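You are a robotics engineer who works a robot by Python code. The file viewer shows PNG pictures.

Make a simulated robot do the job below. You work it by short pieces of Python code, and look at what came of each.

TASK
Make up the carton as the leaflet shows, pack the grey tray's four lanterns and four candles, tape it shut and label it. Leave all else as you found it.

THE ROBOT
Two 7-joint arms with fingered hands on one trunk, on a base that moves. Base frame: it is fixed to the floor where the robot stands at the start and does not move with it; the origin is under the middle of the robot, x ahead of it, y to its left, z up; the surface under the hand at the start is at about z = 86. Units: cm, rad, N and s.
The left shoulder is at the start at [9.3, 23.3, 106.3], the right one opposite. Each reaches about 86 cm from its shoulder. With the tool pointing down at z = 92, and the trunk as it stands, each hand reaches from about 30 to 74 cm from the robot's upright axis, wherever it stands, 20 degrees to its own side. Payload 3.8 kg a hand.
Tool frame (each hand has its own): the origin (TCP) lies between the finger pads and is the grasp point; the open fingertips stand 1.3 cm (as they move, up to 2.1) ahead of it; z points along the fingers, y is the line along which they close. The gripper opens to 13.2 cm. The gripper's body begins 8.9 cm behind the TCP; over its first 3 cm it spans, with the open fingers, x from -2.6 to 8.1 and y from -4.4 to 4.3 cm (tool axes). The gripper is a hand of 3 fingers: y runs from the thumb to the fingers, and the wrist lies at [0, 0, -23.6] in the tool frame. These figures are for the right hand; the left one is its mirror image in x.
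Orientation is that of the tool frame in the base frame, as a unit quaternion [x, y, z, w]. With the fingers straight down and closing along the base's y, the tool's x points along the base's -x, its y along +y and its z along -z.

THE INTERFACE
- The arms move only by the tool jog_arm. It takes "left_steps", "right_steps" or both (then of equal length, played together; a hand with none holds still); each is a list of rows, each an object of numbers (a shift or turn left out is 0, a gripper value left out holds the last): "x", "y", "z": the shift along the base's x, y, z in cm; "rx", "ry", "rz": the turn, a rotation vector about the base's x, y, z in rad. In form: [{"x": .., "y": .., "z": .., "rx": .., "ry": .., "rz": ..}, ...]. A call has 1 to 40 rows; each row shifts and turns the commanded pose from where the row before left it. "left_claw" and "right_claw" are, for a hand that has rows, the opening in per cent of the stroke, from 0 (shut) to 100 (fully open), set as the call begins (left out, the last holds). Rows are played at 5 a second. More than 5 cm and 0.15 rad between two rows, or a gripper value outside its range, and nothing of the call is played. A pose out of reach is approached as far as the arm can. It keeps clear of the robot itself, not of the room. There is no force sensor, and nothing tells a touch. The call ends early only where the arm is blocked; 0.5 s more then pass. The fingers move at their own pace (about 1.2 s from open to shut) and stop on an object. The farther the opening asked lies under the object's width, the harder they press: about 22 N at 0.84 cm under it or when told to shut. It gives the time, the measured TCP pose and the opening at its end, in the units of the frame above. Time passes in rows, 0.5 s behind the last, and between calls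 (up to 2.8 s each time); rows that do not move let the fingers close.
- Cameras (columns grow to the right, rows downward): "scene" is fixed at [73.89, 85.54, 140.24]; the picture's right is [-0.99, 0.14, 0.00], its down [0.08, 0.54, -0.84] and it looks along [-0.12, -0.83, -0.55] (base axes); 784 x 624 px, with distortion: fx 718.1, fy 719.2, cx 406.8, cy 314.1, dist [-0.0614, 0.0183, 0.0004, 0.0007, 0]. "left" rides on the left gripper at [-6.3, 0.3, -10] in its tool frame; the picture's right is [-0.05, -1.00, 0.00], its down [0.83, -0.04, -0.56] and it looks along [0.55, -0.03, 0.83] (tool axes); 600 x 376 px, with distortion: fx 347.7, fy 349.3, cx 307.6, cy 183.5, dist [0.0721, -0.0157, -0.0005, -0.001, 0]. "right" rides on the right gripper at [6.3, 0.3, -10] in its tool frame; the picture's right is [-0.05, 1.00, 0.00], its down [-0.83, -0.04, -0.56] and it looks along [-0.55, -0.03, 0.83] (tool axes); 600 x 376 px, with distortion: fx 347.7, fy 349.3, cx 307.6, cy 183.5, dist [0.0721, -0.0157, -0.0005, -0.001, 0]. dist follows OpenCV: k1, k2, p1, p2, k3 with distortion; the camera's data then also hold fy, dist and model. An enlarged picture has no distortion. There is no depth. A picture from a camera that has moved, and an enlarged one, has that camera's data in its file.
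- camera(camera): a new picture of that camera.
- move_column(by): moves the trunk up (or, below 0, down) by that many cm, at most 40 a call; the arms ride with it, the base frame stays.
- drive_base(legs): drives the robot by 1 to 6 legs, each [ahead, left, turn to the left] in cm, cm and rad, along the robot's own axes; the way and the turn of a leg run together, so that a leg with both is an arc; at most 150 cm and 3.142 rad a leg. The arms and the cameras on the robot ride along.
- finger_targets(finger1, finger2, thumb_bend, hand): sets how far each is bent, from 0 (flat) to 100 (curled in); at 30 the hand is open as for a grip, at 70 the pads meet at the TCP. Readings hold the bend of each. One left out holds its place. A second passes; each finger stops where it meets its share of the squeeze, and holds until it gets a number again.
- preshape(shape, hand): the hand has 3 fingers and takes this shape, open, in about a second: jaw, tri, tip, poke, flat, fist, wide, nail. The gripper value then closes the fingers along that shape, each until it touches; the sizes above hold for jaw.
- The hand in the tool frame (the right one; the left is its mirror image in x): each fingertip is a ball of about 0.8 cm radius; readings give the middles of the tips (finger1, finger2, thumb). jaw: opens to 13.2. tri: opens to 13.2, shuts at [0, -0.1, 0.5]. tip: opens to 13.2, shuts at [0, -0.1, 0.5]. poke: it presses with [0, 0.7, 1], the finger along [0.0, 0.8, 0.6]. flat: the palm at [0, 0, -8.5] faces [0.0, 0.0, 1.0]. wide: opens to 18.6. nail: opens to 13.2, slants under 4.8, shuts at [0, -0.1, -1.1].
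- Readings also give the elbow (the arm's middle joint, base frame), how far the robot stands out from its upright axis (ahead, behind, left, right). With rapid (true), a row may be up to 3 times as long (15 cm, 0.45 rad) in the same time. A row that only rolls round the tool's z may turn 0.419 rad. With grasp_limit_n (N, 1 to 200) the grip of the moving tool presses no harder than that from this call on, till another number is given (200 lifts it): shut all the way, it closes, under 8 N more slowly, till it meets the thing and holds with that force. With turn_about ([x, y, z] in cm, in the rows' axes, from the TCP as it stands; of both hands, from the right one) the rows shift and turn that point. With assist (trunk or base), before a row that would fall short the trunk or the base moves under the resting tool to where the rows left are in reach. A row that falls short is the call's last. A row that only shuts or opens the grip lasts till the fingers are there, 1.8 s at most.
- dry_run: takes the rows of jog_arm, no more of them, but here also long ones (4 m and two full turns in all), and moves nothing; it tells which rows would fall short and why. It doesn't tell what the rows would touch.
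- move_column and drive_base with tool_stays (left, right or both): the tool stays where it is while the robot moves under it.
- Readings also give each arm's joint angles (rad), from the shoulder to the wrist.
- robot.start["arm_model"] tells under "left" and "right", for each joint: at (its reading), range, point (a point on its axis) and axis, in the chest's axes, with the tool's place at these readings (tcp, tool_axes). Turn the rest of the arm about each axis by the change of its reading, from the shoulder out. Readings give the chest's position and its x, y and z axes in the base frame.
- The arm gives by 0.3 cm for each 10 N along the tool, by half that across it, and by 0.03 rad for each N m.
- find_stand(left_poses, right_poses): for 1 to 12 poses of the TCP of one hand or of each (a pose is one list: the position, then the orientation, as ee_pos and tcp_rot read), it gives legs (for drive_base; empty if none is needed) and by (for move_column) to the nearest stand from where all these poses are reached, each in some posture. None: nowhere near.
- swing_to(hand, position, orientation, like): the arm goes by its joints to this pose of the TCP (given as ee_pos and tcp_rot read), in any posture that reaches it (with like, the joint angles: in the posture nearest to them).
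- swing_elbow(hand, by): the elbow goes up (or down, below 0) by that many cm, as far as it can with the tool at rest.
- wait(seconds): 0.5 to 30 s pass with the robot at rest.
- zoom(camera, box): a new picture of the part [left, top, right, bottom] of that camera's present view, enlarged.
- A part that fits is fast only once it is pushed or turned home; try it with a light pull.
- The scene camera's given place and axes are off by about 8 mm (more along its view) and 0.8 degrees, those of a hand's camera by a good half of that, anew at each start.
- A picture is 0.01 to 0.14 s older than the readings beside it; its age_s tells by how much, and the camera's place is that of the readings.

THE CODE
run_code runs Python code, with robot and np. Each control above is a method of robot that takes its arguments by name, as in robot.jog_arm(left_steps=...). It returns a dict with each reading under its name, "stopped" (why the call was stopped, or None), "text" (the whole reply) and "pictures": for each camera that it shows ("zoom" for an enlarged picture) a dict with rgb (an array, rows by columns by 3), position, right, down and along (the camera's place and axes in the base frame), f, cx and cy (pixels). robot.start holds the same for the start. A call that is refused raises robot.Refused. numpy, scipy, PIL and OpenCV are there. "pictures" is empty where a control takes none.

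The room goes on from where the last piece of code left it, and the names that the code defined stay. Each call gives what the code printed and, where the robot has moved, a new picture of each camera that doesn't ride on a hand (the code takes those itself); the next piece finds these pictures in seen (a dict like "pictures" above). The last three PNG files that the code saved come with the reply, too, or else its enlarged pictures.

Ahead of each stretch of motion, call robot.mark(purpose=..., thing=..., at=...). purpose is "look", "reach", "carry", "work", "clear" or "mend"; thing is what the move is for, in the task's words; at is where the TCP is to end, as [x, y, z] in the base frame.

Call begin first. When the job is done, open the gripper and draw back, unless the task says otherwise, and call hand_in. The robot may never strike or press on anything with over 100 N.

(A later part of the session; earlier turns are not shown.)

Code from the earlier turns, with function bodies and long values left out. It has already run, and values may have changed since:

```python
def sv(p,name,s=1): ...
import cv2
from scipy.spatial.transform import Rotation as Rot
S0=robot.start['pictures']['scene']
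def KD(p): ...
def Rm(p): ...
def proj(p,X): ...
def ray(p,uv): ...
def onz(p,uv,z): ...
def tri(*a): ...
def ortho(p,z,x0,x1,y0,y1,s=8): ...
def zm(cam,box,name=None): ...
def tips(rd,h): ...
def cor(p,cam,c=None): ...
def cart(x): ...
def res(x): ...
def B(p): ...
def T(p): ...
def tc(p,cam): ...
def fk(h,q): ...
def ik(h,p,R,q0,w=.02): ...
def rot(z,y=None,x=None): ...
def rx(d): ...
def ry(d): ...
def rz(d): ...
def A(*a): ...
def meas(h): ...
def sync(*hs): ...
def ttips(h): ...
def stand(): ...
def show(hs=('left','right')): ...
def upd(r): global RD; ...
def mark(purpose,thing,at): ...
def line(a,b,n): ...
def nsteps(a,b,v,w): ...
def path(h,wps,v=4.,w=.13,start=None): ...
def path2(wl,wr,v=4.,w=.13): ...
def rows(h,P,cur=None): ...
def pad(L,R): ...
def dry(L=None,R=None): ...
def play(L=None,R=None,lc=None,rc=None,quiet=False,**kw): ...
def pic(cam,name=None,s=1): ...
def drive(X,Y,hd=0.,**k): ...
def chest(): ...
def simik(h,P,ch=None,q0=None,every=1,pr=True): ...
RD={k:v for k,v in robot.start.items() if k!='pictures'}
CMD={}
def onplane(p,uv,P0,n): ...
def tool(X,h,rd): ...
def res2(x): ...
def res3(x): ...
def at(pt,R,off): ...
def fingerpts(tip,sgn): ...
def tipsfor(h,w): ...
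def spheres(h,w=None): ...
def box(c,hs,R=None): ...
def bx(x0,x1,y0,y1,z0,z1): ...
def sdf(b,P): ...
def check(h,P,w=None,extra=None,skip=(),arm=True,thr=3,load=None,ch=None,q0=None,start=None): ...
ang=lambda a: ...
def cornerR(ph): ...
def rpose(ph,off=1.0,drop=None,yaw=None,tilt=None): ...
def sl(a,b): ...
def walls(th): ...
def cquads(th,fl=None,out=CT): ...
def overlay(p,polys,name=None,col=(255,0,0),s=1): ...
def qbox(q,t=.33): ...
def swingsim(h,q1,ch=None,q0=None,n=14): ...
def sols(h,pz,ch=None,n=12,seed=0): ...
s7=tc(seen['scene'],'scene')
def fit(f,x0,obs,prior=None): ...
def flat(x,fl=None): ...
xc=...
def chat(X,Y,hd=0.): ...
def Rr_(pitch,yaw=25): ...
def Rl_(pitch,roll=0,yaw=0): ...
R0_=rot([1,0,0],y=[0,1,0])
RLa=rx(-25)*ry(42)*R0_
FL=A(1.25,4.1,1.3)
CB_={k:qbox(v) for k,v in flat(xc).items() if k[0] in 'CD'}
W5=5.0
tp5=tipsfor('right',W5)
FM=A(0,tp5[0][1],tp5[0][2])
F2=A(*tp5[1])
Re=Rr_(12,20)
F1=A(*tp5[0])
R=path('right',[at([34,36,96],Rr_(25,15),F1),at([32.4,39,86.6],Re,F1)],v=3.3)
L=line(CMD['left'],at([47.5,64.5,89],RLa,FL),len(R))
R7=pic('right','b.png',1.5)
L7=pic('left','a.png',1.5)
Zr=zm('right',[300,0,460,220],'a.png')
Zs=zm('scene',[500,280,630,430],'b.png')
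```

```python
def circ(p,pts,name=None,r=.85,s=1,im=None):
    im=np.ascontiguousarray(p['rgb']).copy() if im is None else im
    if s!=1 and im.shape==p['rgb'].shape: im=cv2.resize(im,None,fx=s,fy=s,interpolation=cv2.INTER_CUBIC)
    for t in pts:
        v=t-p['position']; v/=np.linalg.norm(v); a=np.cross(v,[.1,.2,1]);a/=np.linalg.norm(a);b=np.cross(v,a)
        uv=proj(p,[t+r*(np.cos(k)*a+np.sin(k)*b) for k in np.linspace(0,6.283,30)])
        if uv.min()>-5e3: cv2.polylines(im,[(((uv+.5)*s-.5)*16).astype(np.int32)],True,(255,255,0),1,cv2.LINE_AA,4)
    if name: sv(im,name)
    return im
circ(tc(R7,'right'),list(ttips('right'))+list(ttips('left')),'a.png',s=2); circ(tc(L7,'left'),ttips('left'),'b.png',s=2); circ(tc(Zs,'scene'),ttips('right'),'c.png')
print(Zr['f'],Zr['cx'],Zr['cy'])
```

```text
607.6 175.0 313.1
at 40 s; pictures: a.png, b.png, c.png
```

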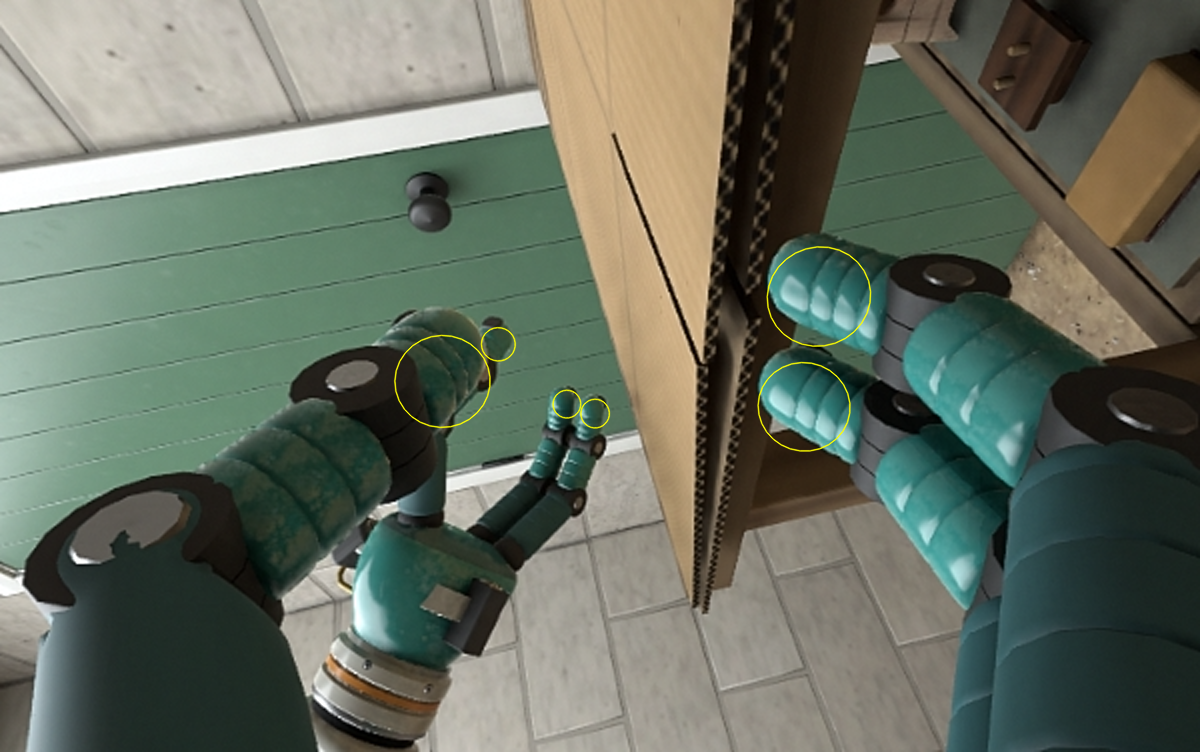

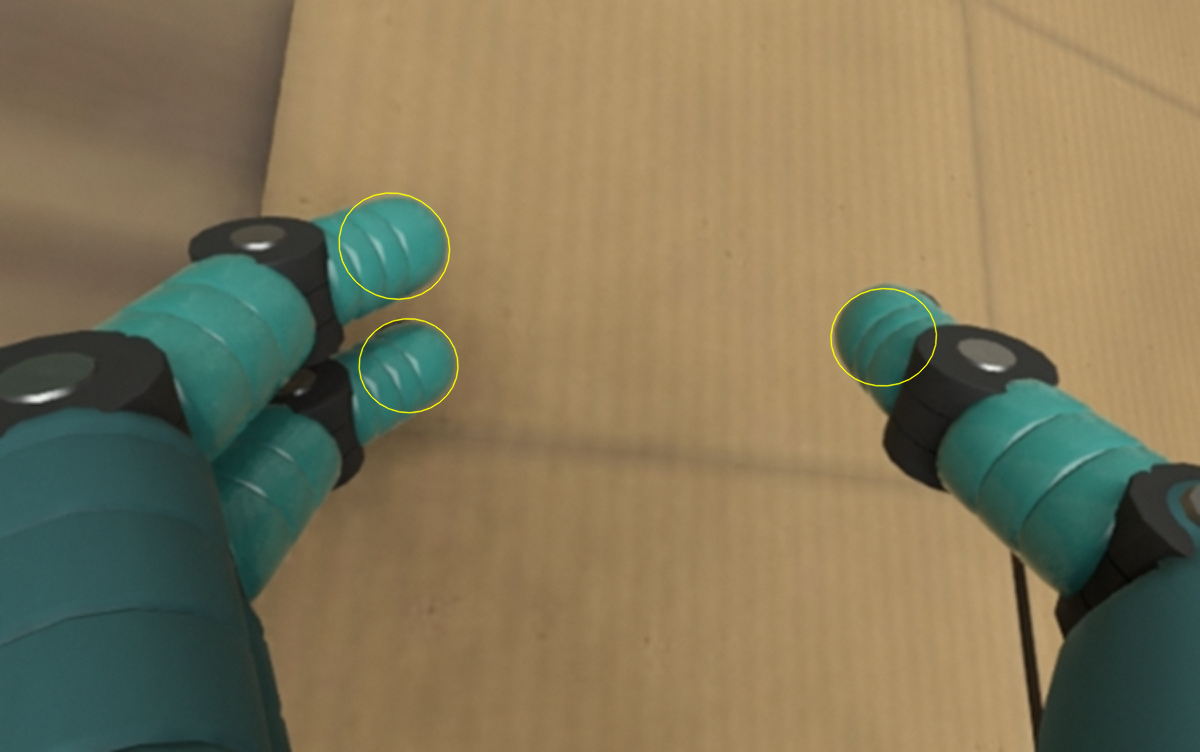

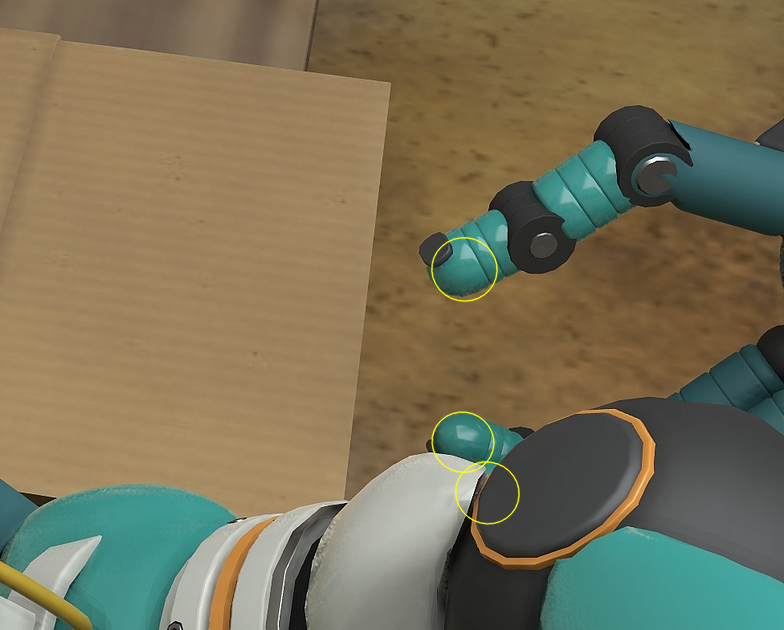

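```python
zr=tc(Zr,'right'); zs=tc(Zs,'scene'); print(zr['position'])
print('D edge',onz(zs,(391,83),87.4),onz(zs,(347,490),87.4))
for n,X,uvs in(('Dtop',34.65,[(275,0),(265,140),(252,308)]),('Dbot',34.65,[(295,0),(279,140),(260,308)]),('Btop',35.06,[(314,0),(302,140),(292,245)]),('Bbot',35.06,[(331,0),(315,140),(303,245)])):
    print(n,[onplane(zr,uv,[X,0,0],A(1,0,0)) for uv in uvs])
print(tri((zr,(252,308)),(s7,(551,410))),tri((zr,(174,112)),(s7,(457,396))))
print('ball',onplane(zr,(347,237),[0,38.84,0],A(0,1,0)),tri((zr,(347,237)),(zs,(463,441))))
```

```text
[24.25 29.64 91.47]
D edge [34.75 21.22 87.4 ] [34.59 42.58 87.4 ]
Dtop [array([34.65, 35.19, 87.58]), array([34.65, 38.26, 87.56]), array([34.65, 44.44, 87.56])]
Dbot [array([34.65, 35.25, 87.2 ]), array([34.65, 38.33, 87.23]), array([34.65, 44.53, 87.3 ])]
Btop [array([35.06, 35.53, 86.65]), array([35.06, 38.8 , 86.5 ]), array([35.06, 42.43, 86.36])]
Bbot [array([35.06, 35.59, 86.3 ]), array([35.06, 38.87, 86.17]), array([35.06, 42.52, 86.03])]
(array([34.87, 44.88, 87.41]), [0.08, 0.08]) (array([45.57, 45.07, 87.45]), [0.12, 0.12])
ball [31.94 38.84 86.66] (array([31.64, 38.65, 86.73]), [0.13, 0.13])
at 40 s; pictures: none, as the robot has not moved
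```

```python
def tipsfor(h,w):
    m=1 if h=='right' else -1; y=w/2+.8
    return [(1.2*m,y,.5),(-1.2*m,y,.5),(0,-y-.12,.42)]
def fingerpts(tip,sgn):
    x,y,z=tip; t=np.clip((7.4-y*sgn)/6.6,-.5,1.4)
    j2=A(x,sgn*(5.7-.6*t),-5.1+.6*t); j3=A(x,sgn*(6.8-3.4*t),-2.2+.8*t); j1=A(x,sgn*3.1,-9.2); tp=A(*tip)
    return [(tp,.85),((tp+j3)/2,.95),(j3,1.2),((j3+j2)/2,1.05),(j2,1.3),((2*j2+j1)/3,1.15),((j2+2*j1)/3,1.15),(j1,1.3)]
F1=A(1.23,3.3,.5); FL=A(1.15,4.1,.48)
print(CMD['right'][0]+CMD['right'][1].apply(F1))
R=[at([X,39,z],Re,F1) for X,z in[(32.8,86.6),(33.6,86.5),(33.9,86.5),(34.1,86.55),(34.18,86.8),(34.35,87.1),(34.7,87.45),(35.1,87.9),(35.5,88.4)]]
L=line(CMD['left'],at([47.3,64.8,87.9],RLa,FL),5); L+=line(L[-1],at([47.3,64.8,87.5],RLa,FL),4)
mark('work','carton flap',R[-1][0])
play(L,R); print(ttips('left'),ttips('right'))
R8=pic('right','b.png',1.5)
```

```text
[31.72 38.71 86.74]
t 42.5 stopped None stand [-10.24  53.51   0.  ]
left [47.63 61.57 90.44] err [-0.08 -0.01  0.14] rerr [ 0.27 -0.07  0.09] w 6.61 q [ 1.22  0.88 -1.33  1.85 -2.75  0.9   0.27] elb [ 18.03  94.6  111.55]
right [35.09 39.87 91.72] err [-0.22 -0.12 -0.09] rerr [-0.01 -0.01 -0.01] w 5.09 q [ 0.02  0.46 -0.41  2.24 -0.09 -0.62 -2.6 ] elb [-10.33  15.29  88.83]
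[[48.77 65.5  89.19]
 [47.16 64.61 87.67]
 [47.93 57.59 92.  ]] [[35.17 38.86 88.23]
 [34.52 41.16 88.48]
 [36.13 40.09 95.06]]
at 42 s; pictures: scene, b.png
```

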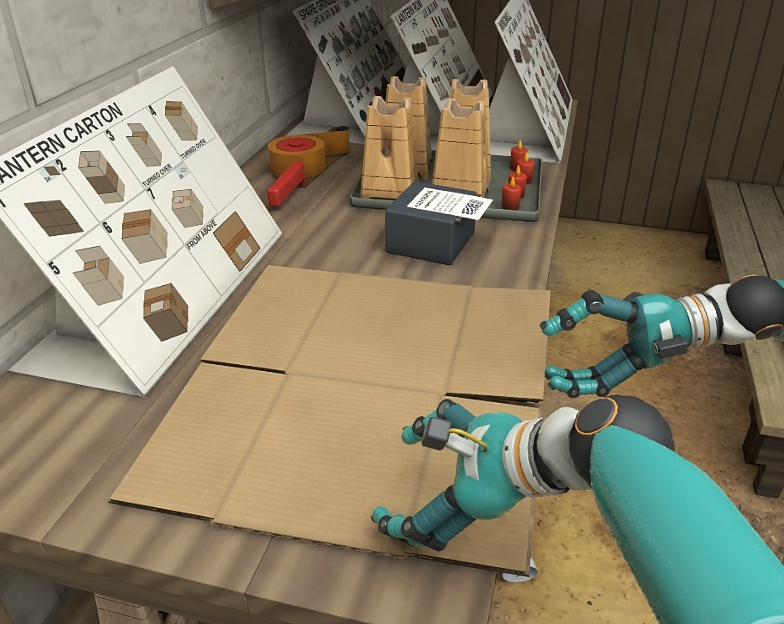

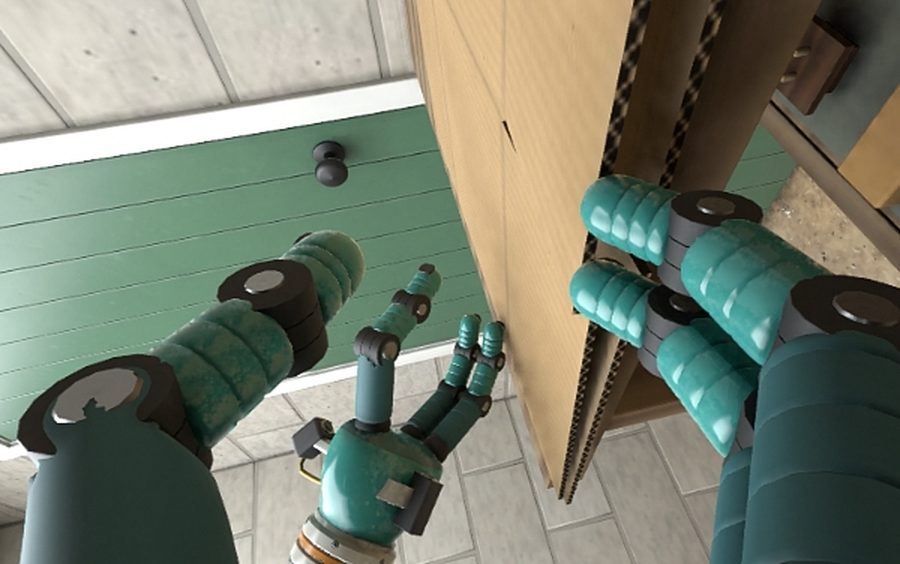

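```python
Zr=zm('right',[330,20,520,260],'a.png'); Zs=zm('scene',[430,275,600,430],'b.png')
s8=tc(seen['scene'],'scene')
xc2=fit(flat,xc,[(s8,'Df',3,(267,265)),(s8,'Df',2,(202,360)),(s8,'Af',2,(110,501)),(s8,'An',2,(527,574)),(s8,'Dn',1,(447,393)),(s8,'Df',1,(286,372))])
print(flat(xc2)['Dn'],flat(xc2)['Bn']); zr=tc(Zr,'right')
circ(zr,ttips('right')[:2],'c.png',s=2,im=overlay(zr,[v for k,v in flat(xc2).items() if k[1:]=='n'],s=2))
```

```text
fit [56.74 43.3   2.76  1.23] res [ 1.4  1.3 -0.6 -0.1 -0.6  0.1  1.2 -0.1 -1.2 -0.4  0.2 -0.5]
[[48.11 20.98 87.08]
 [46.97 44.52 87.08]
 [35.93 43.98 87.08]
 [37.06 20.45 87.08]] [[47.48 42.53 85.95]
 [48.52 21.   86.41]
 [37.47 20.46 86.41]
 [36.43 41.99 85.95]]
at 42 s; pictures: a.png, b.png, c.png
```

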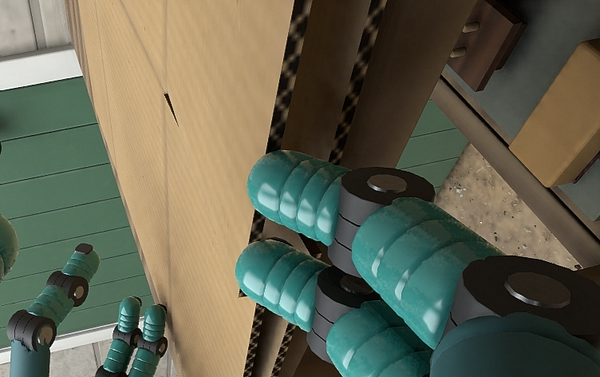

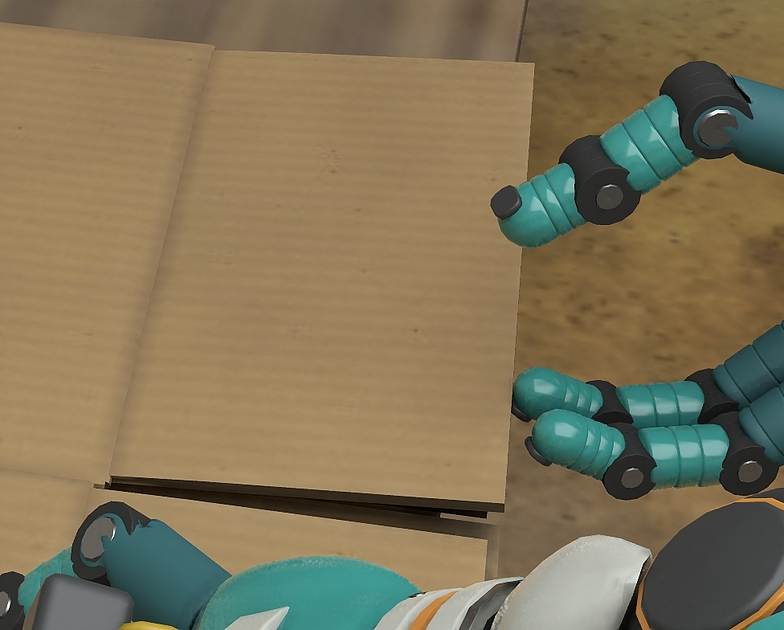

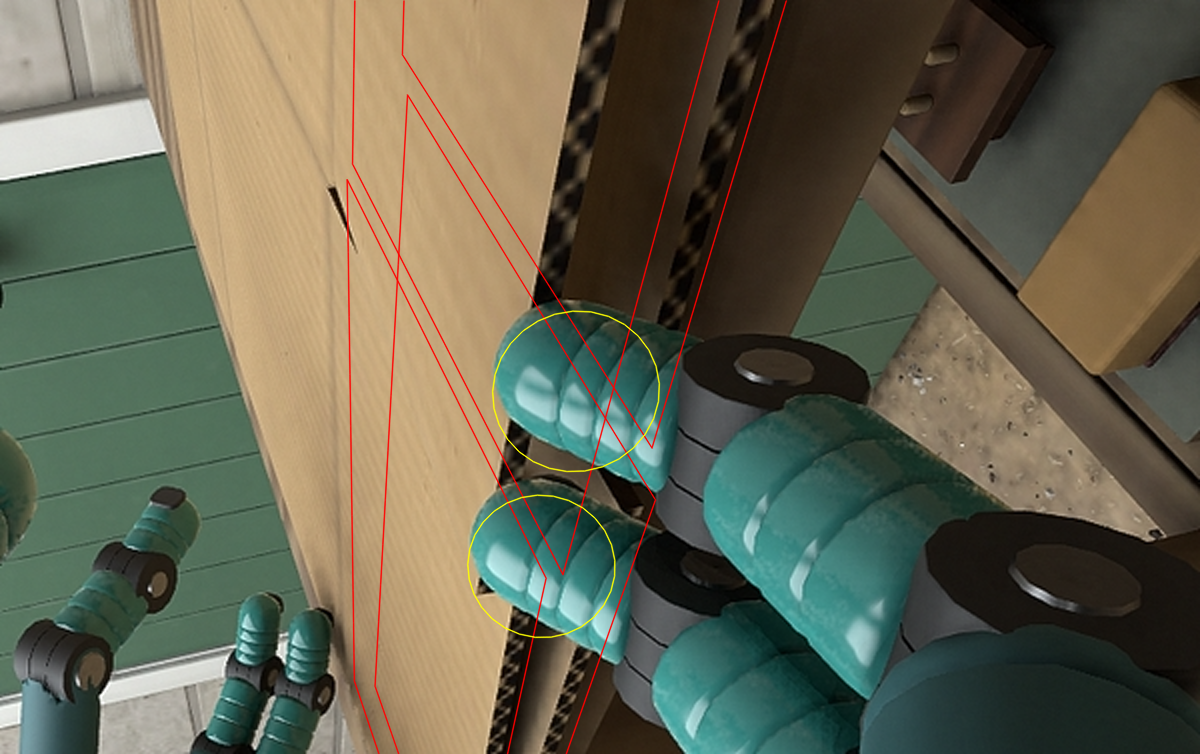

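```python
XH,ZH=47.25,87.25
def tipc(a): a=np.radians(a); return A(XH-11.06*np.cos(a)-.165*np.sin(a),ZH+11.06*np.sin(a)-.165*np.cos(a))
L=[at([47.3,64.8,z],RLa,FL) for z in(87.25,87.05,87.05)]
R=[CMD['right']]*2+[at([35.65,39,88.42],Re,F1),at([35.8,39,88.5],Re,F1)]
for a in(8,11,15,20,25,30,35,40,45,50):
    c=tipc(a); R.append(at([c[0]-.72+np.interp(a,[5,30,50],[.3,.5,.6]),39,c[1]+np.interp(a,[5,30,50],[.25,.1,-.5])],Re,F1))
mark('work','carton flap',R[-1][0])
play(L,R); print(ttips('left'),ttips('right'))
R8=pic('right','b.png',1.5); Zs=zm('scene',[400,240,620,440],'a.png')
```

```text
t 46.4 stopped None stand [-10.24  53.51   0.  ]
left [47.65 61.24 90.62] err [-0.06 -0.35  0.77] rerr [ 0.44 -0.44 -0.03] w 6.66 q [ 1.22  0.88 -1.33  1.85 -2.76  0.9   0.27] elb [ 17.69  94.41 111.74]
right [39.71 39.99 98.25] err [ 0.01  0.01 -0.28] rerr [ 0.11 -0.14  0.03] w 5.05 q [ 0.25  0.52 -0.36  2.26  0.05 -0.82 -2.58] elb [-2.64 14.38 90.01]
[[48.81 65.17 89.39]
 [47.25 64.47 87.78]
 [47.93 57.25 92.17]] [[ 39.96  39.09  94.98]
 [ 39.15  41.3   95.01]
 [ 40.75  40.21 101.59]]
at 46 s; pictures: scene, b.png, a.png
```

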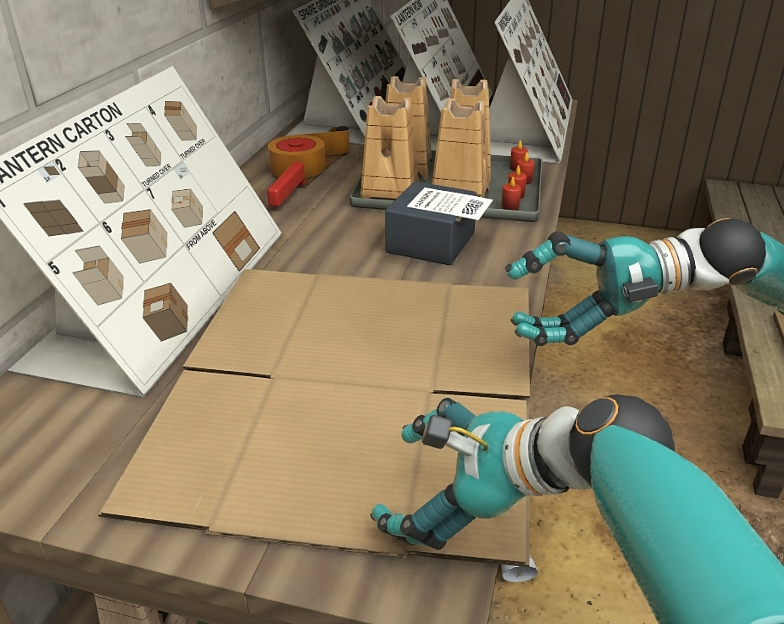

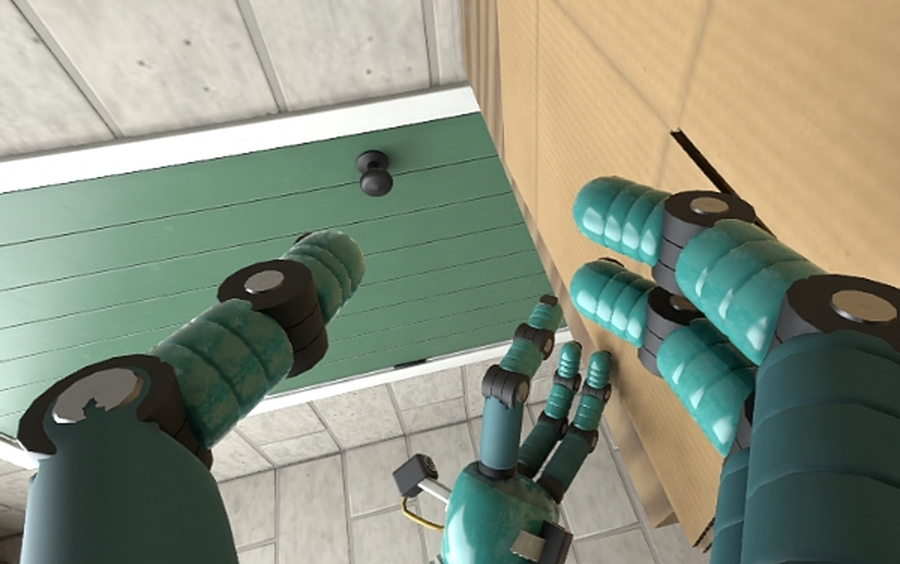

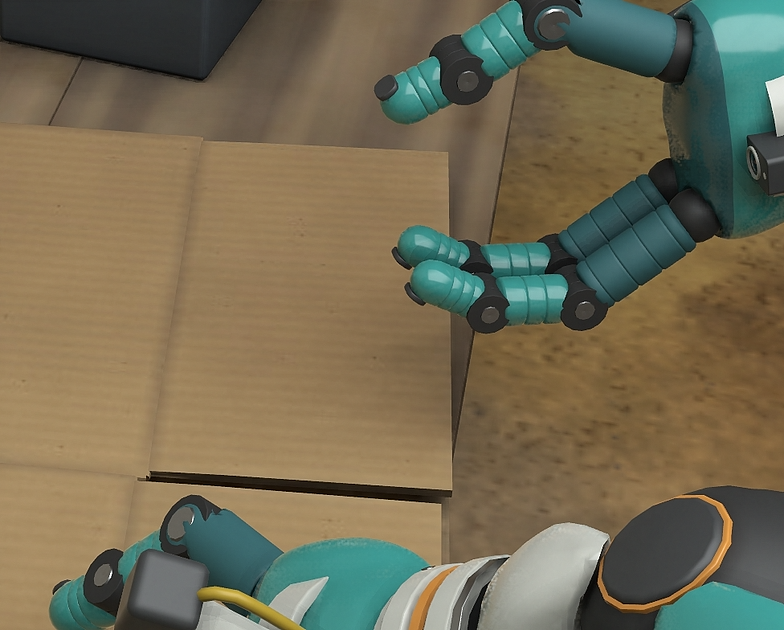

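```python
s9=tc(seen['scene'],'scene'); zs=tc(Zs,'scene')
xc3=fit(flat,xc2,[(s9,'Df',3,(244,269)),(s9,'Df',2,(183,368)),(s9,'Af',2,(100,515)),(s9,'An',2,(528,563)),(zs,'Dn',1,(150,471)),(s9,'Df',1,(272,377)),(zs,'Dn',2,(452,491)),(zs,'Dn',3,(448,152))])
print(flat(xc3)['Dn'],flat(xc3)['C'],flat(xc3)['Df'])
print('leaflet moved?',np.abs(seen['scene']['rgb'][100:330,10:170].astype(int)-S0['rgb'][100:330,10:170]).mean())
FLo=A(1.25,7.42,.51); THo=A(.03,-7.59,.47)
def level(R,a,b):
    d=R.apply(a-b); ax=np.cross(d,[0,0,1.]); ax/=np.linalg.norm(ax); return Rot.from_rotvec(-ax*np.arcsin(d[2]/np.linalg.norm(d)))*R
RLb=level(rz(-20)*ry(50)*R0_,FLo,THo); print(RLb.apply(FLo),RLb.apply(THo))
P=path('left',[at([54.5,64.5,87.6],RLb,FLo),at([52,64.5,87.6],rz(-7)*RLb,FLo)],w=.2); simik('left',P);
```

```text
fit [58.3  43.84  6.7   1.63] res [ 0.3  0.8  0.6 -1.1  0.4  0.2  1.1  1.1 -0.2 -1.  -0.3 -2.  -0.7  0.5 -1.6  1.7]
[[51.22 20.99 87.23]
 [48.47 44.39 87.23]
 [37.48 43.1  87.23]
 [40.23 19.7  87.23]] [[46.25 66.8  86.6 ]
 [48.84 44.76 87.23]
 [67.29 46.93 87.23]
 [64.7  68.97 86.6 ]] [[70.48 23.25 87.23]
 [67.74 46.65 87.23]
 [78.72 47.94 87.23]
 [81.47 24.54 87.23]]
leaflet moved? 5.622672101449275
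[ 1.96  7.24 -0.79] [-2.32 -7.2  -0.79]
0 [48.92 60.5  89.48] e 0.00 [ 1.26  0.83 -1.35  1.76 -2.64  0.88  0.07] elb [ 19.07  92.79 112.04]
1 [50.13 59.42 89.12] e 0.00 [ 1.36  0.78 -1.43  1.66 -2.52  0.86 -0.09] elb [ 20.62  90.6  113.89]
2 [51.33 58.34 88.75] e 0.00 [ 1.47  0.72 -1.54  1.56 -2.4   0.83 -0.24] elb [ 22.07  87.91 116.1 ]
3 [52.54 57.26 88.39] e 0.00 [ 1.55  0.65 -1.63  1.45 -2.26  0.81 -0.42] elb [ 23.11  84.96 117.64]
4 [49.17 57.55 88.39] e 0.00 [ 1.51  0.74 -1.6   1.61 -2.31  0.79 -0.48] elb [ 22.12  88.1  117.45]
at 46 s; pictures: none, as the robot has not moved
```

```python
p,Rr=CMD['left']
L=[(p+A(0,0,.8),Rr),(p+A(0,0,2.2),Rr)]
L+=path('left',[at([54.7,64,90],RLb,FLo),at([54.7,64,88.2],RLb,FLo)+(1.,),at([54.7,64,87.25],RLb,FLo)+(.4,)],v=2.5,start=L[-1])
n0=len(L); pv=A(xc3[0],xc3[1],0); p1=L[-1][0]
for t in np.linspace(0,1,8)[1:]:
    Rz=rz(-6.7*t); L.append((pv+Rz.apply(p1-pv)+A(-2.9*t,0,0),Rz*RLb))
R=path('right',[at([33,39.5,93],Re,F1),at([32.3,39.5,86.3],Re,F1)],v=1.3)
check('left',L,w=13.2,thr=1.5); print(n0,len(L),len(R))
mark('mend','flat carton',L[-1][0])
play(L[:2],R[:2],quiet=True); play(L[2:],R[2:],lc=100); print(ttips('left'),ttips('right'))
R8=pic('right','b.png',1.5); Zs=zm('scene',[500,330,630,430],'a.png')
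```

```text
left 19 rows; ik err 0.00 q [ 1.52  0.7  -1.6   1.5  -2.25  0.75 -0.55] {'table': (-0.87, 0, 8)}
12 19 12
t 52.4 stopped None stand [-10.23  53.52   0.  ]
left [51.53 56.94 88.74] err [ 0.15 -0.38  0.7 ] rerr [-1.77  0.1   0.74] w 13.15 q [ 1.52  0.7  -1.59  1.49 -2.24  0.73 -0.53] elb [ 22.7   86.75 117.19]
right [32.2 40.4 89.7] err [ 0.08 -0.08 -0.01] rerr [0.03 0.07 0.04] w 5.05 q [-0.08  0.45 -0.44  2.25 -0.18 -0.55 -2.58] elb [-13.88  16.09  88.13]
[[55.85 62.98 89.31]
 [54.28 63.82 87.73]
 [48.5  50.01 88.24]] [[32.33 39.5  86.32]
 [31.62 41.7  86.46]
 [33.24 40.63 93.04]]
at 52 s; pictures: scene, b.png, a.png
```

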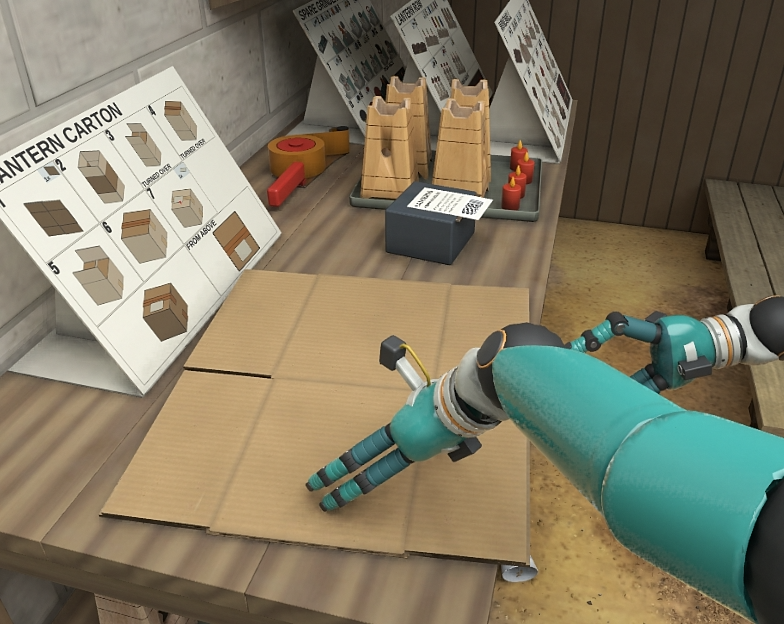

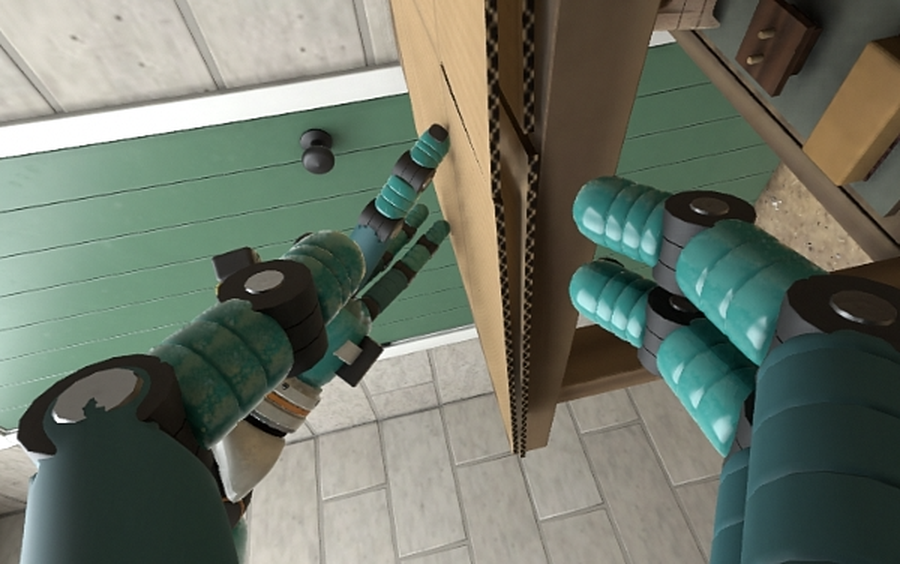

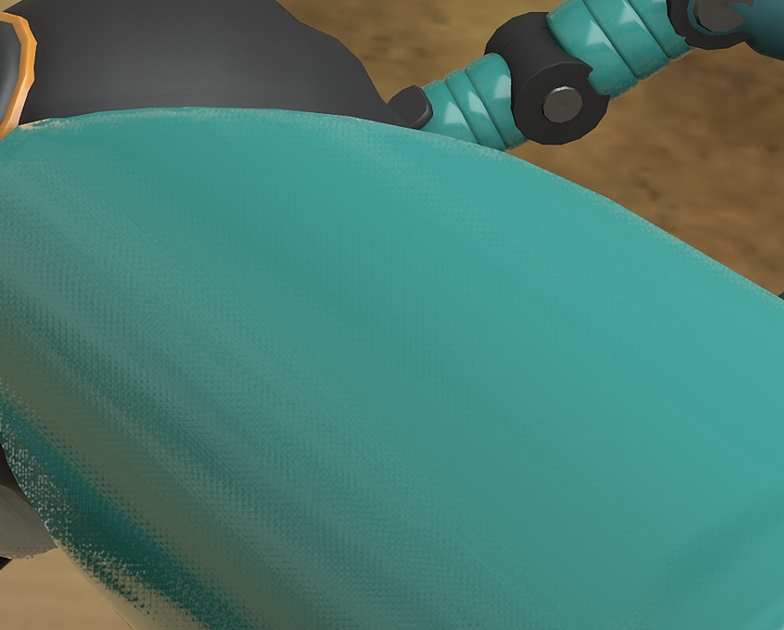

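```python
Zr=zm('right',[290,20,450,220],'a.png'); zr=tc(Zr,'right')
s10=tc(seen['scene'],'scene')
xc4=fit(flat,xc3,[(s10,'Df',3,(244,270)),(s10,'Df',2,(183,368)),(s10,'Af',2,(100,515)),(s10,'An',2,(528,563)),(s10,'Df',1,(272,377)),(s10,'Dn',3,(529,289))],prior=lambda x:[(x[3]-2.1)*20])
Q=flat(xc4); print(Q['Dn'],Q['Bn'])
overlay(zr,[v for k,v in Q.items() if k[1:]=='n'],'b.png',s=2)
```

```text
fit [58.26 43.96  6.63  2.09] res [ 0.3 -0.9  0.3 -1.6  0.   0.8  1.1  1.9 -0.5 -2.4 -1.7  0.4 -0.2]
[[51.15 21.13 87.41]
 [48.43 44.53 87.41]
 [37.44 43.25 87.41]
 [40.16 19.85 87.41]] [[49.07 42.56 85.95]
 [51.56 21.16 86.74]
 [40.57 19.88 86.74]
 [38.08 41.29 85.95]]
at 52 s; pictures: a.png, b.png
```

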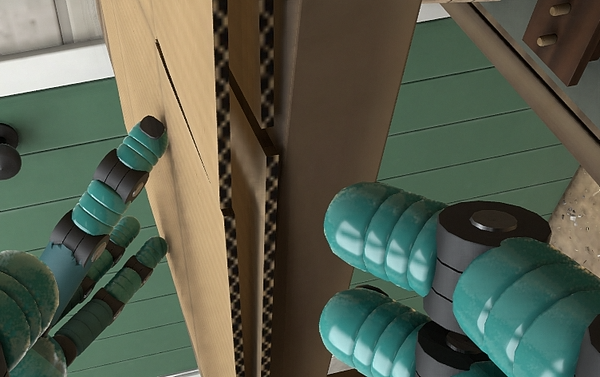

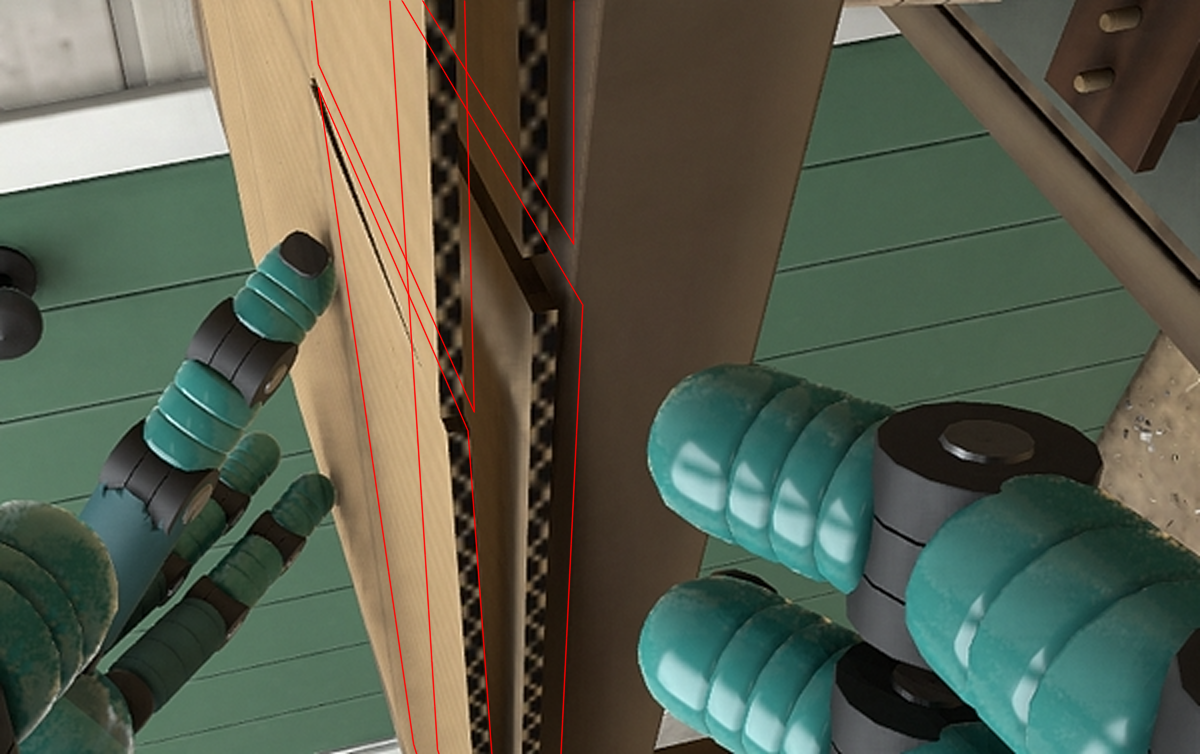

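```python
R=[at([X,38.7,z],Re,F1) for X,z in[(34.3,86.7),(36,86.9),(36.9,86.9),(37.3,86.9),(37.5,86.95),(37.57,87.25),(37.65,87.6),(37.9,87.85)]]
mark('work','carton flap',R[-1][0])
play(R=R); print(ttips('right'))
Zr=zm('right',[300,20,500,240],'a.png'); R8=pic('right','b.png',1.5)
```

```text
t 54.5 stopped None stand [-10.24  53.51   0.  ]
right [37.69 39.61 91.2 ] err [-0.03 -0.07 -0.06] rerr [ 0.05 -0.12  0.1 ] w 5.12 q [ 0.09  0.48 -0.41  2.16 -0.07 -0.59 -2.57] elb [-8.16 15.16 88.78]
[[37.91 38.67 87.67]
 [37.2  40.95 87.86]
 [38.72 39.84 94.54]]
at 55 s; pictures: scene, a.png, b.png
```

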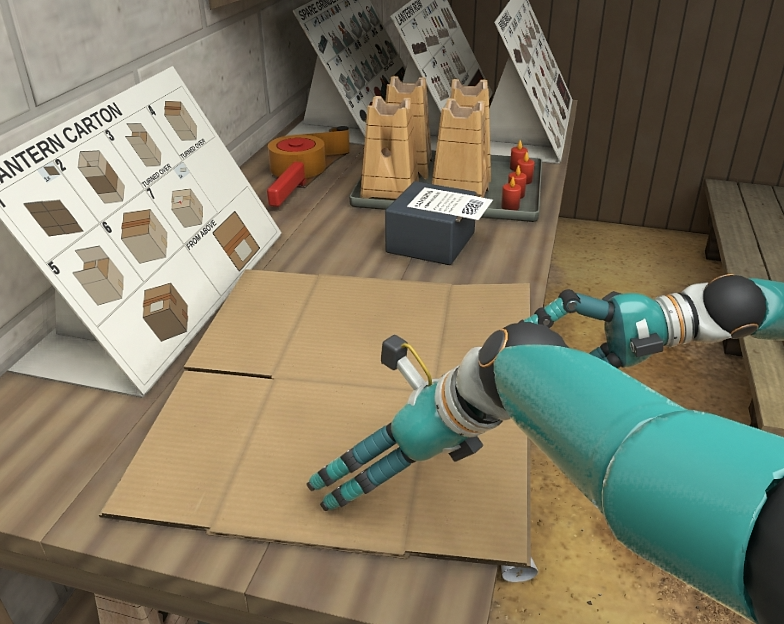

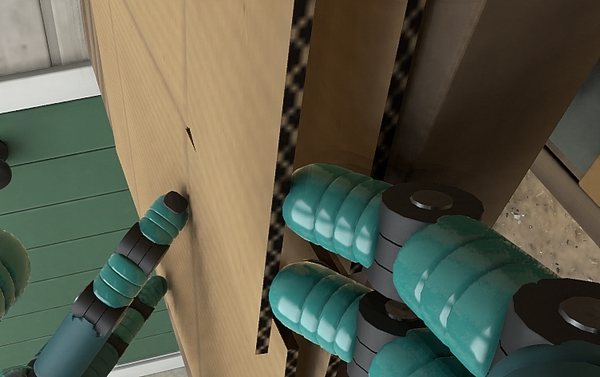

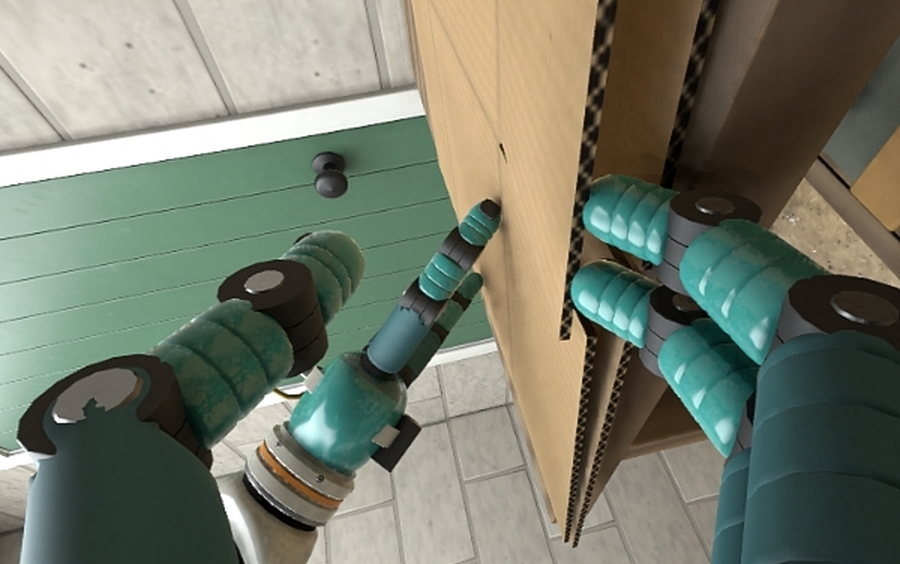

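```python
def CF_(x): return A(x[0],x[1],0),rz(x[2])
O,RC=CF_(xc4)
def ballpose(ab,rho,y,pitch,yaw,off=F1):
    a=np.radians(ab); return at(O+RC.apply([-9.7-rho*np.cos(a),y,87.25+rho*np.sin(a)]),RC*Rr_(pitch,yaw),off)
R=[]
for ab in[5,9,14,20,27,35,44,53,62,71,80,89,97,105,111,113,107,97,88,80]:
    f=min(1,len(R)/12); rho=np.interp(len(R),[0,1,2,3,4,5,7],[10.7,10.1,9.3,8.5,7.8,7.3,7.])
    R.append(ballpose(ab,rho,-2.9-7.5*f,min(84,12+.72*(ab-2)) if len(R)<16 else 84-2*(len(R)-15),13.4+8*f))
def handdist(L,R,wl=None,wr=None):
    L,R=pad(L or [CMD['left']],R or [CMD['right']]); Sl,rl=spheres('left',wl);Sr,rr=spheres('right',wr); b=(99,)
    for i,(a,c) in enumerate(zip(L,R)):
        D=np.linalg.norm((a[0]+a[1].apply(Sl))[:,None]-(c[0]+c[1].apply(Sr))[None],axis=2)-rl[:,None]-rr[None]
        if D.min()<b[0]: b=(round(float(D.min()),2),i,np.unravel_index(D.argmin(),D.shape))
    print('hands',b)
check('right',R,extra={k:qbox(v) for k,v in Q.items() if k in('Bn','Cn','D')}); handdist(None,R); dry(R=R)
```

```text
right 20 rows; ik err 1.47 q [ 1.31  0.85 -0.92  1.12  1.62 -1.32 -2.85] {'table': (0.7, 0, 1), 'Bn': (0.81, 0, 0), 'Cn': (2.12, 0, 8)}
hands (11.85, 3, (np.int64(18), np.int64(8)))
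right hand would fall short: row 14, 16 (row 14: joint 7 at its end (1 is at the shoulder); short by 0.9 cm and 0.052 rad; another posture of the arm reaches the last pose; with assist the robot looks for a place from which the rows are in reach)
right fingertips at the last pose, as now bent (base frame): [[57.1, 11.8, 94.1], [57.5, 14.0, 94.8], [63.7, 11.0, 96.3]]
at 55 s; pictures: scene
```

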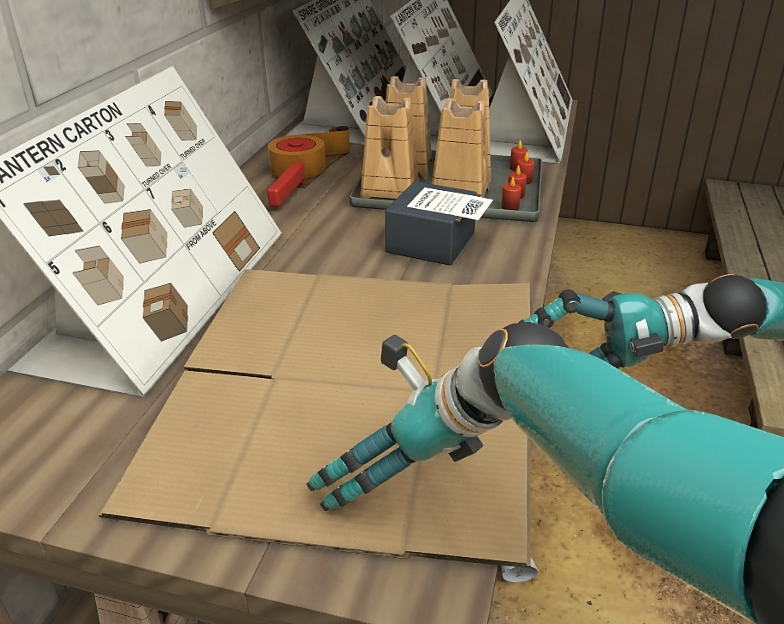

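```python
R=[]
for ab in[5,9,14,20,27,35,44,53,62,71,80,89,97,105,111,113,107,97,88,80]:
    i=len(R); f=min(1,i/12); rho=np.interp(i,[0,1,2,3,4,5,7],[10.7,10.1,9.3,8.5,7.8,7.3,7.])
    R.append(ballpose(ab,rho,-2.9-7.*f,min(76,12+.68*(ab-2)) if i<16 else 76,13.4-3*f))
q=check('right',R,extra={k:qbox(v) for k,v in Q.items() if k in('Bn','Cn','D')}); dry(R=R)
p1=R[-1][0]; P=[(p1+RC.apply([0,22.2*(1-np.cos(np.radians(ph))),22.2*np.sin(np.radians(ph))]),R[-1][1]) for ph in np.arange(15,126,15)]
simik('right',P,q0=q);
```

```text
right 20 rows; ik err 0.00 q [ 1.47  0.87 -1.21  1.2   1.6  -1.25 -2.66] {'table': (0.7, 0, 1), 'Bn': (0.81, 0, 0), 'Cn': (2.12, 0, 8)}
every row is in reach
right fingertips at the last pose, as now bent (base frame): [[57.2, 12.2, 94.1], [57.8, 14.5, 94.4], [63.9, 11.6, 96.1]]
0 [ 51.35  35.08 101.38] e 0.00 [ 1.57  0.89 -1.2   1.19  1.65 -1.34 -2.65] elb [ 20.63  14.95 121.79]
1 [ 51.1   37.29 106.73] e 0.00 [ 1.68  0.87 -1.22  1.16  1.7  -1.41 -2.61] elb [ 21.04  16.55 124.83]
2 [ 50.69  40.79 111.33] e 0.00 [ 1.8   0.81 -1.25  1.11  1.75 -1.46 -2.58] elb [ 21.5   19.27 127.81]
3 [ 50.16  45.36 114.86] e 0.00 [ 1.9   0.71 -1.28  1.02  1.79 -1.49 -2.53] elb [ 21.91  23.01 130.14]
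4 [ 49.54  50.68 117.08] e 0.00 [ 1.98  0.59 -1.3   0.91  1.82 -1.51 -2.5 ] elb [ 22.07  27.63 131.65]
5 [ 48.88  56.38 117.83] e 0.00 [ 2.04  0.43 -1.31  0.76  1.82 -1.52 -2.48] elb [ 21.82  32.97 132.1 ]
6 [ 48.21  62.09 117.08] e 0.00 [ 2.07  0.24 -1.29  0.55  1.8  -1.53 -2.5 ] elb [ 20.83  39.06 131.37]
7 [ 47.59  67.41 114.86] e 0.26 [ 2.12 -0.01 -1.34  0.19  1.85 -1.5  -2.61] elb [ 17.92  46.72 129.39]
at 55 s; pictures: scene
```

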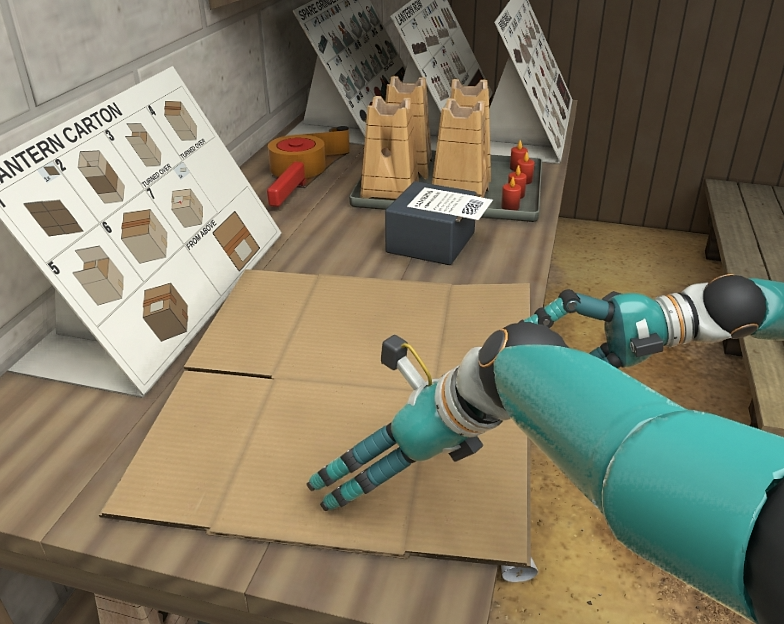

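```python
mark('work','carton flap',R[-2][0])
play(R=R[:-1]); print(ttips('right')); show(['left'])
R9=pic('right','b.png',1.5); L9=pic('left','a.png',1.5)
```

```text
t 58.8 stopped None stand [-10.23  53.52   0.  ]
right [52.46 34.47 95.89] err [0.06 0.02 0.15] rerr [ 0.18 -0.11  0.16] w 5.02 q [ 1.19  0.58 -0.43  1.11  0.99 -1.66 -2.82] elb [ 20.56  19.28 109.14]
[[49.83 33.01 94.55]
 [49.2  35.37 94.84]
 [55.88 35.04 96.4 ]]
t 58.8 stopped None stand [-10.23  53.52   0.  ]
left [51.52 57.12 88.72] err [ 0.13 -0.2   0.68] rerr [-1.66  0.1   0.78] w 13.12 q [ 1.52  0.7  -1.59  1.5  -2.25  0.74 -0.53] elb [ 22.62  86.81 117.45]
at 59 s; pictures: scene, b.png, a.png
```

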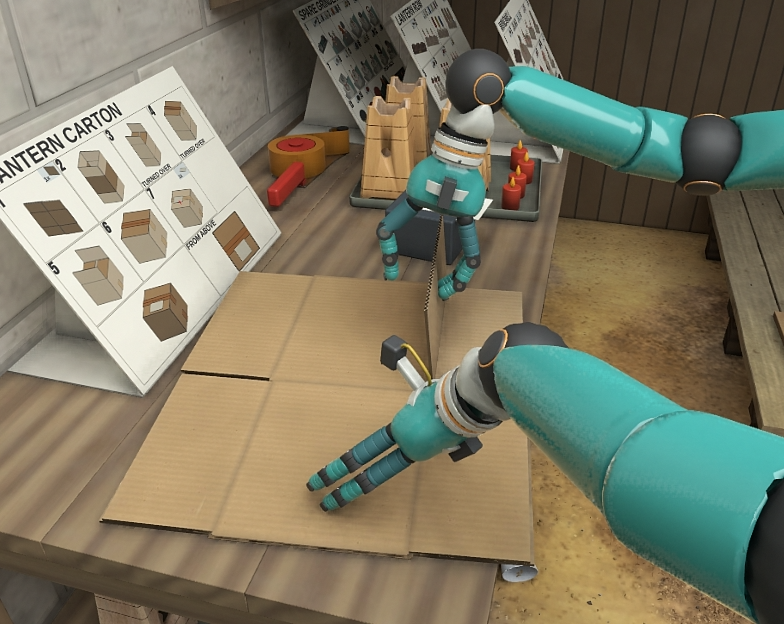

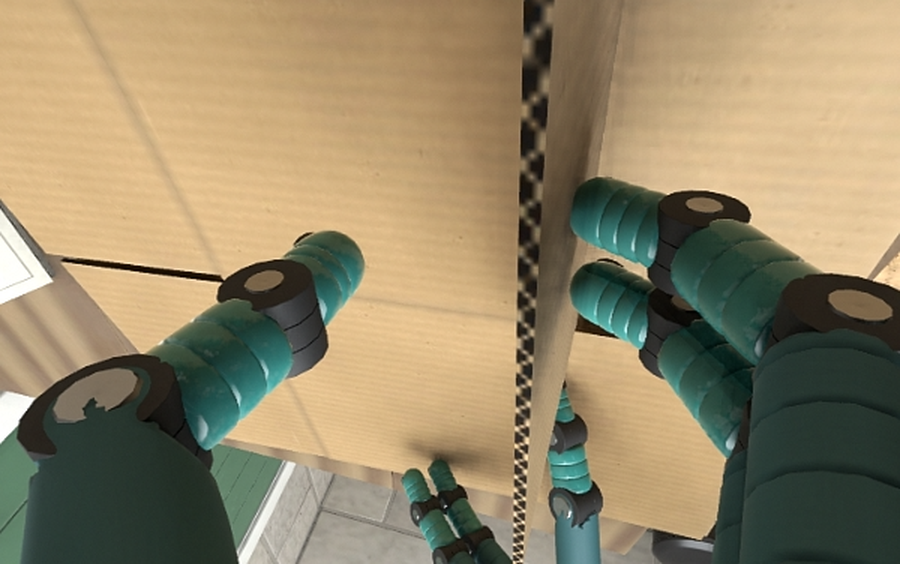

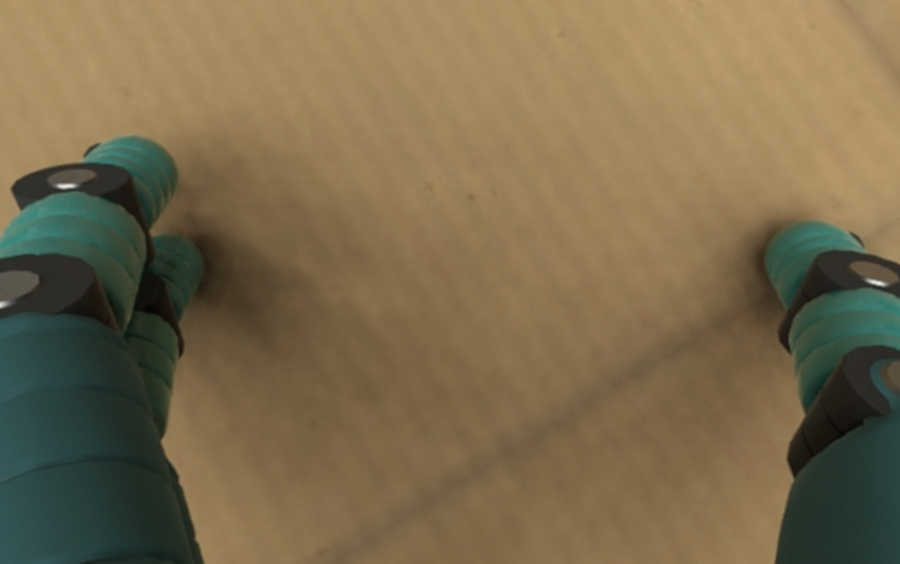

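```python
s11=tc(seen['scene'],'scene'); Zs=zm('scene',[370,200,540,390],'a.png'); r9=tc(R9,'right')
f5=lambda x:flat([x[0],x[1],x[2],2.1],{('D','n'):-x[3]})
xc5=fit(f5,[*xc4[:3],92],[(s11,'Df',3,(240,272)),(s11,'Df',2,(180,372)),(s11,'Af',2,(99,520)),(s11,'An',2,(535,563)),(s11,'Df',1,(269,379)),(s11,'Bn',2,(522,292)),(r9,'Df',1,A(222,276)/1.5),(s11,'Dn',2,(427,311))])
overlay(r9,f5(xc5).values(),'b.png',s=2); overlay(tc(Zs,'scene'),f5(xc5).values(),'c.png'); print(f5(xc5)['Dn'],f5(xc5)['Df'])
```

```text
fit [58.28 44.37  7.69 94.68] res [-0.5 -0.4  0.5 -1.7  0.6  2.  -0.8  2.3  0.5 -1.6 -1.4  1.   0.5 -0.  -0.  -1.1]
[[51.59 21.41 87.41]
 [48.44 44.75 87.41]
 [49.34 44.88 98.44]
 [52.49 21.53 98.44]] [[70.82 24.   87.41]
 [67.67 47.35 87.41]
 [78.63 48.83 87.41]
 [81.78 25.48 87.41]]
at 59 s; pictures: a.png, b.png, c.png
```

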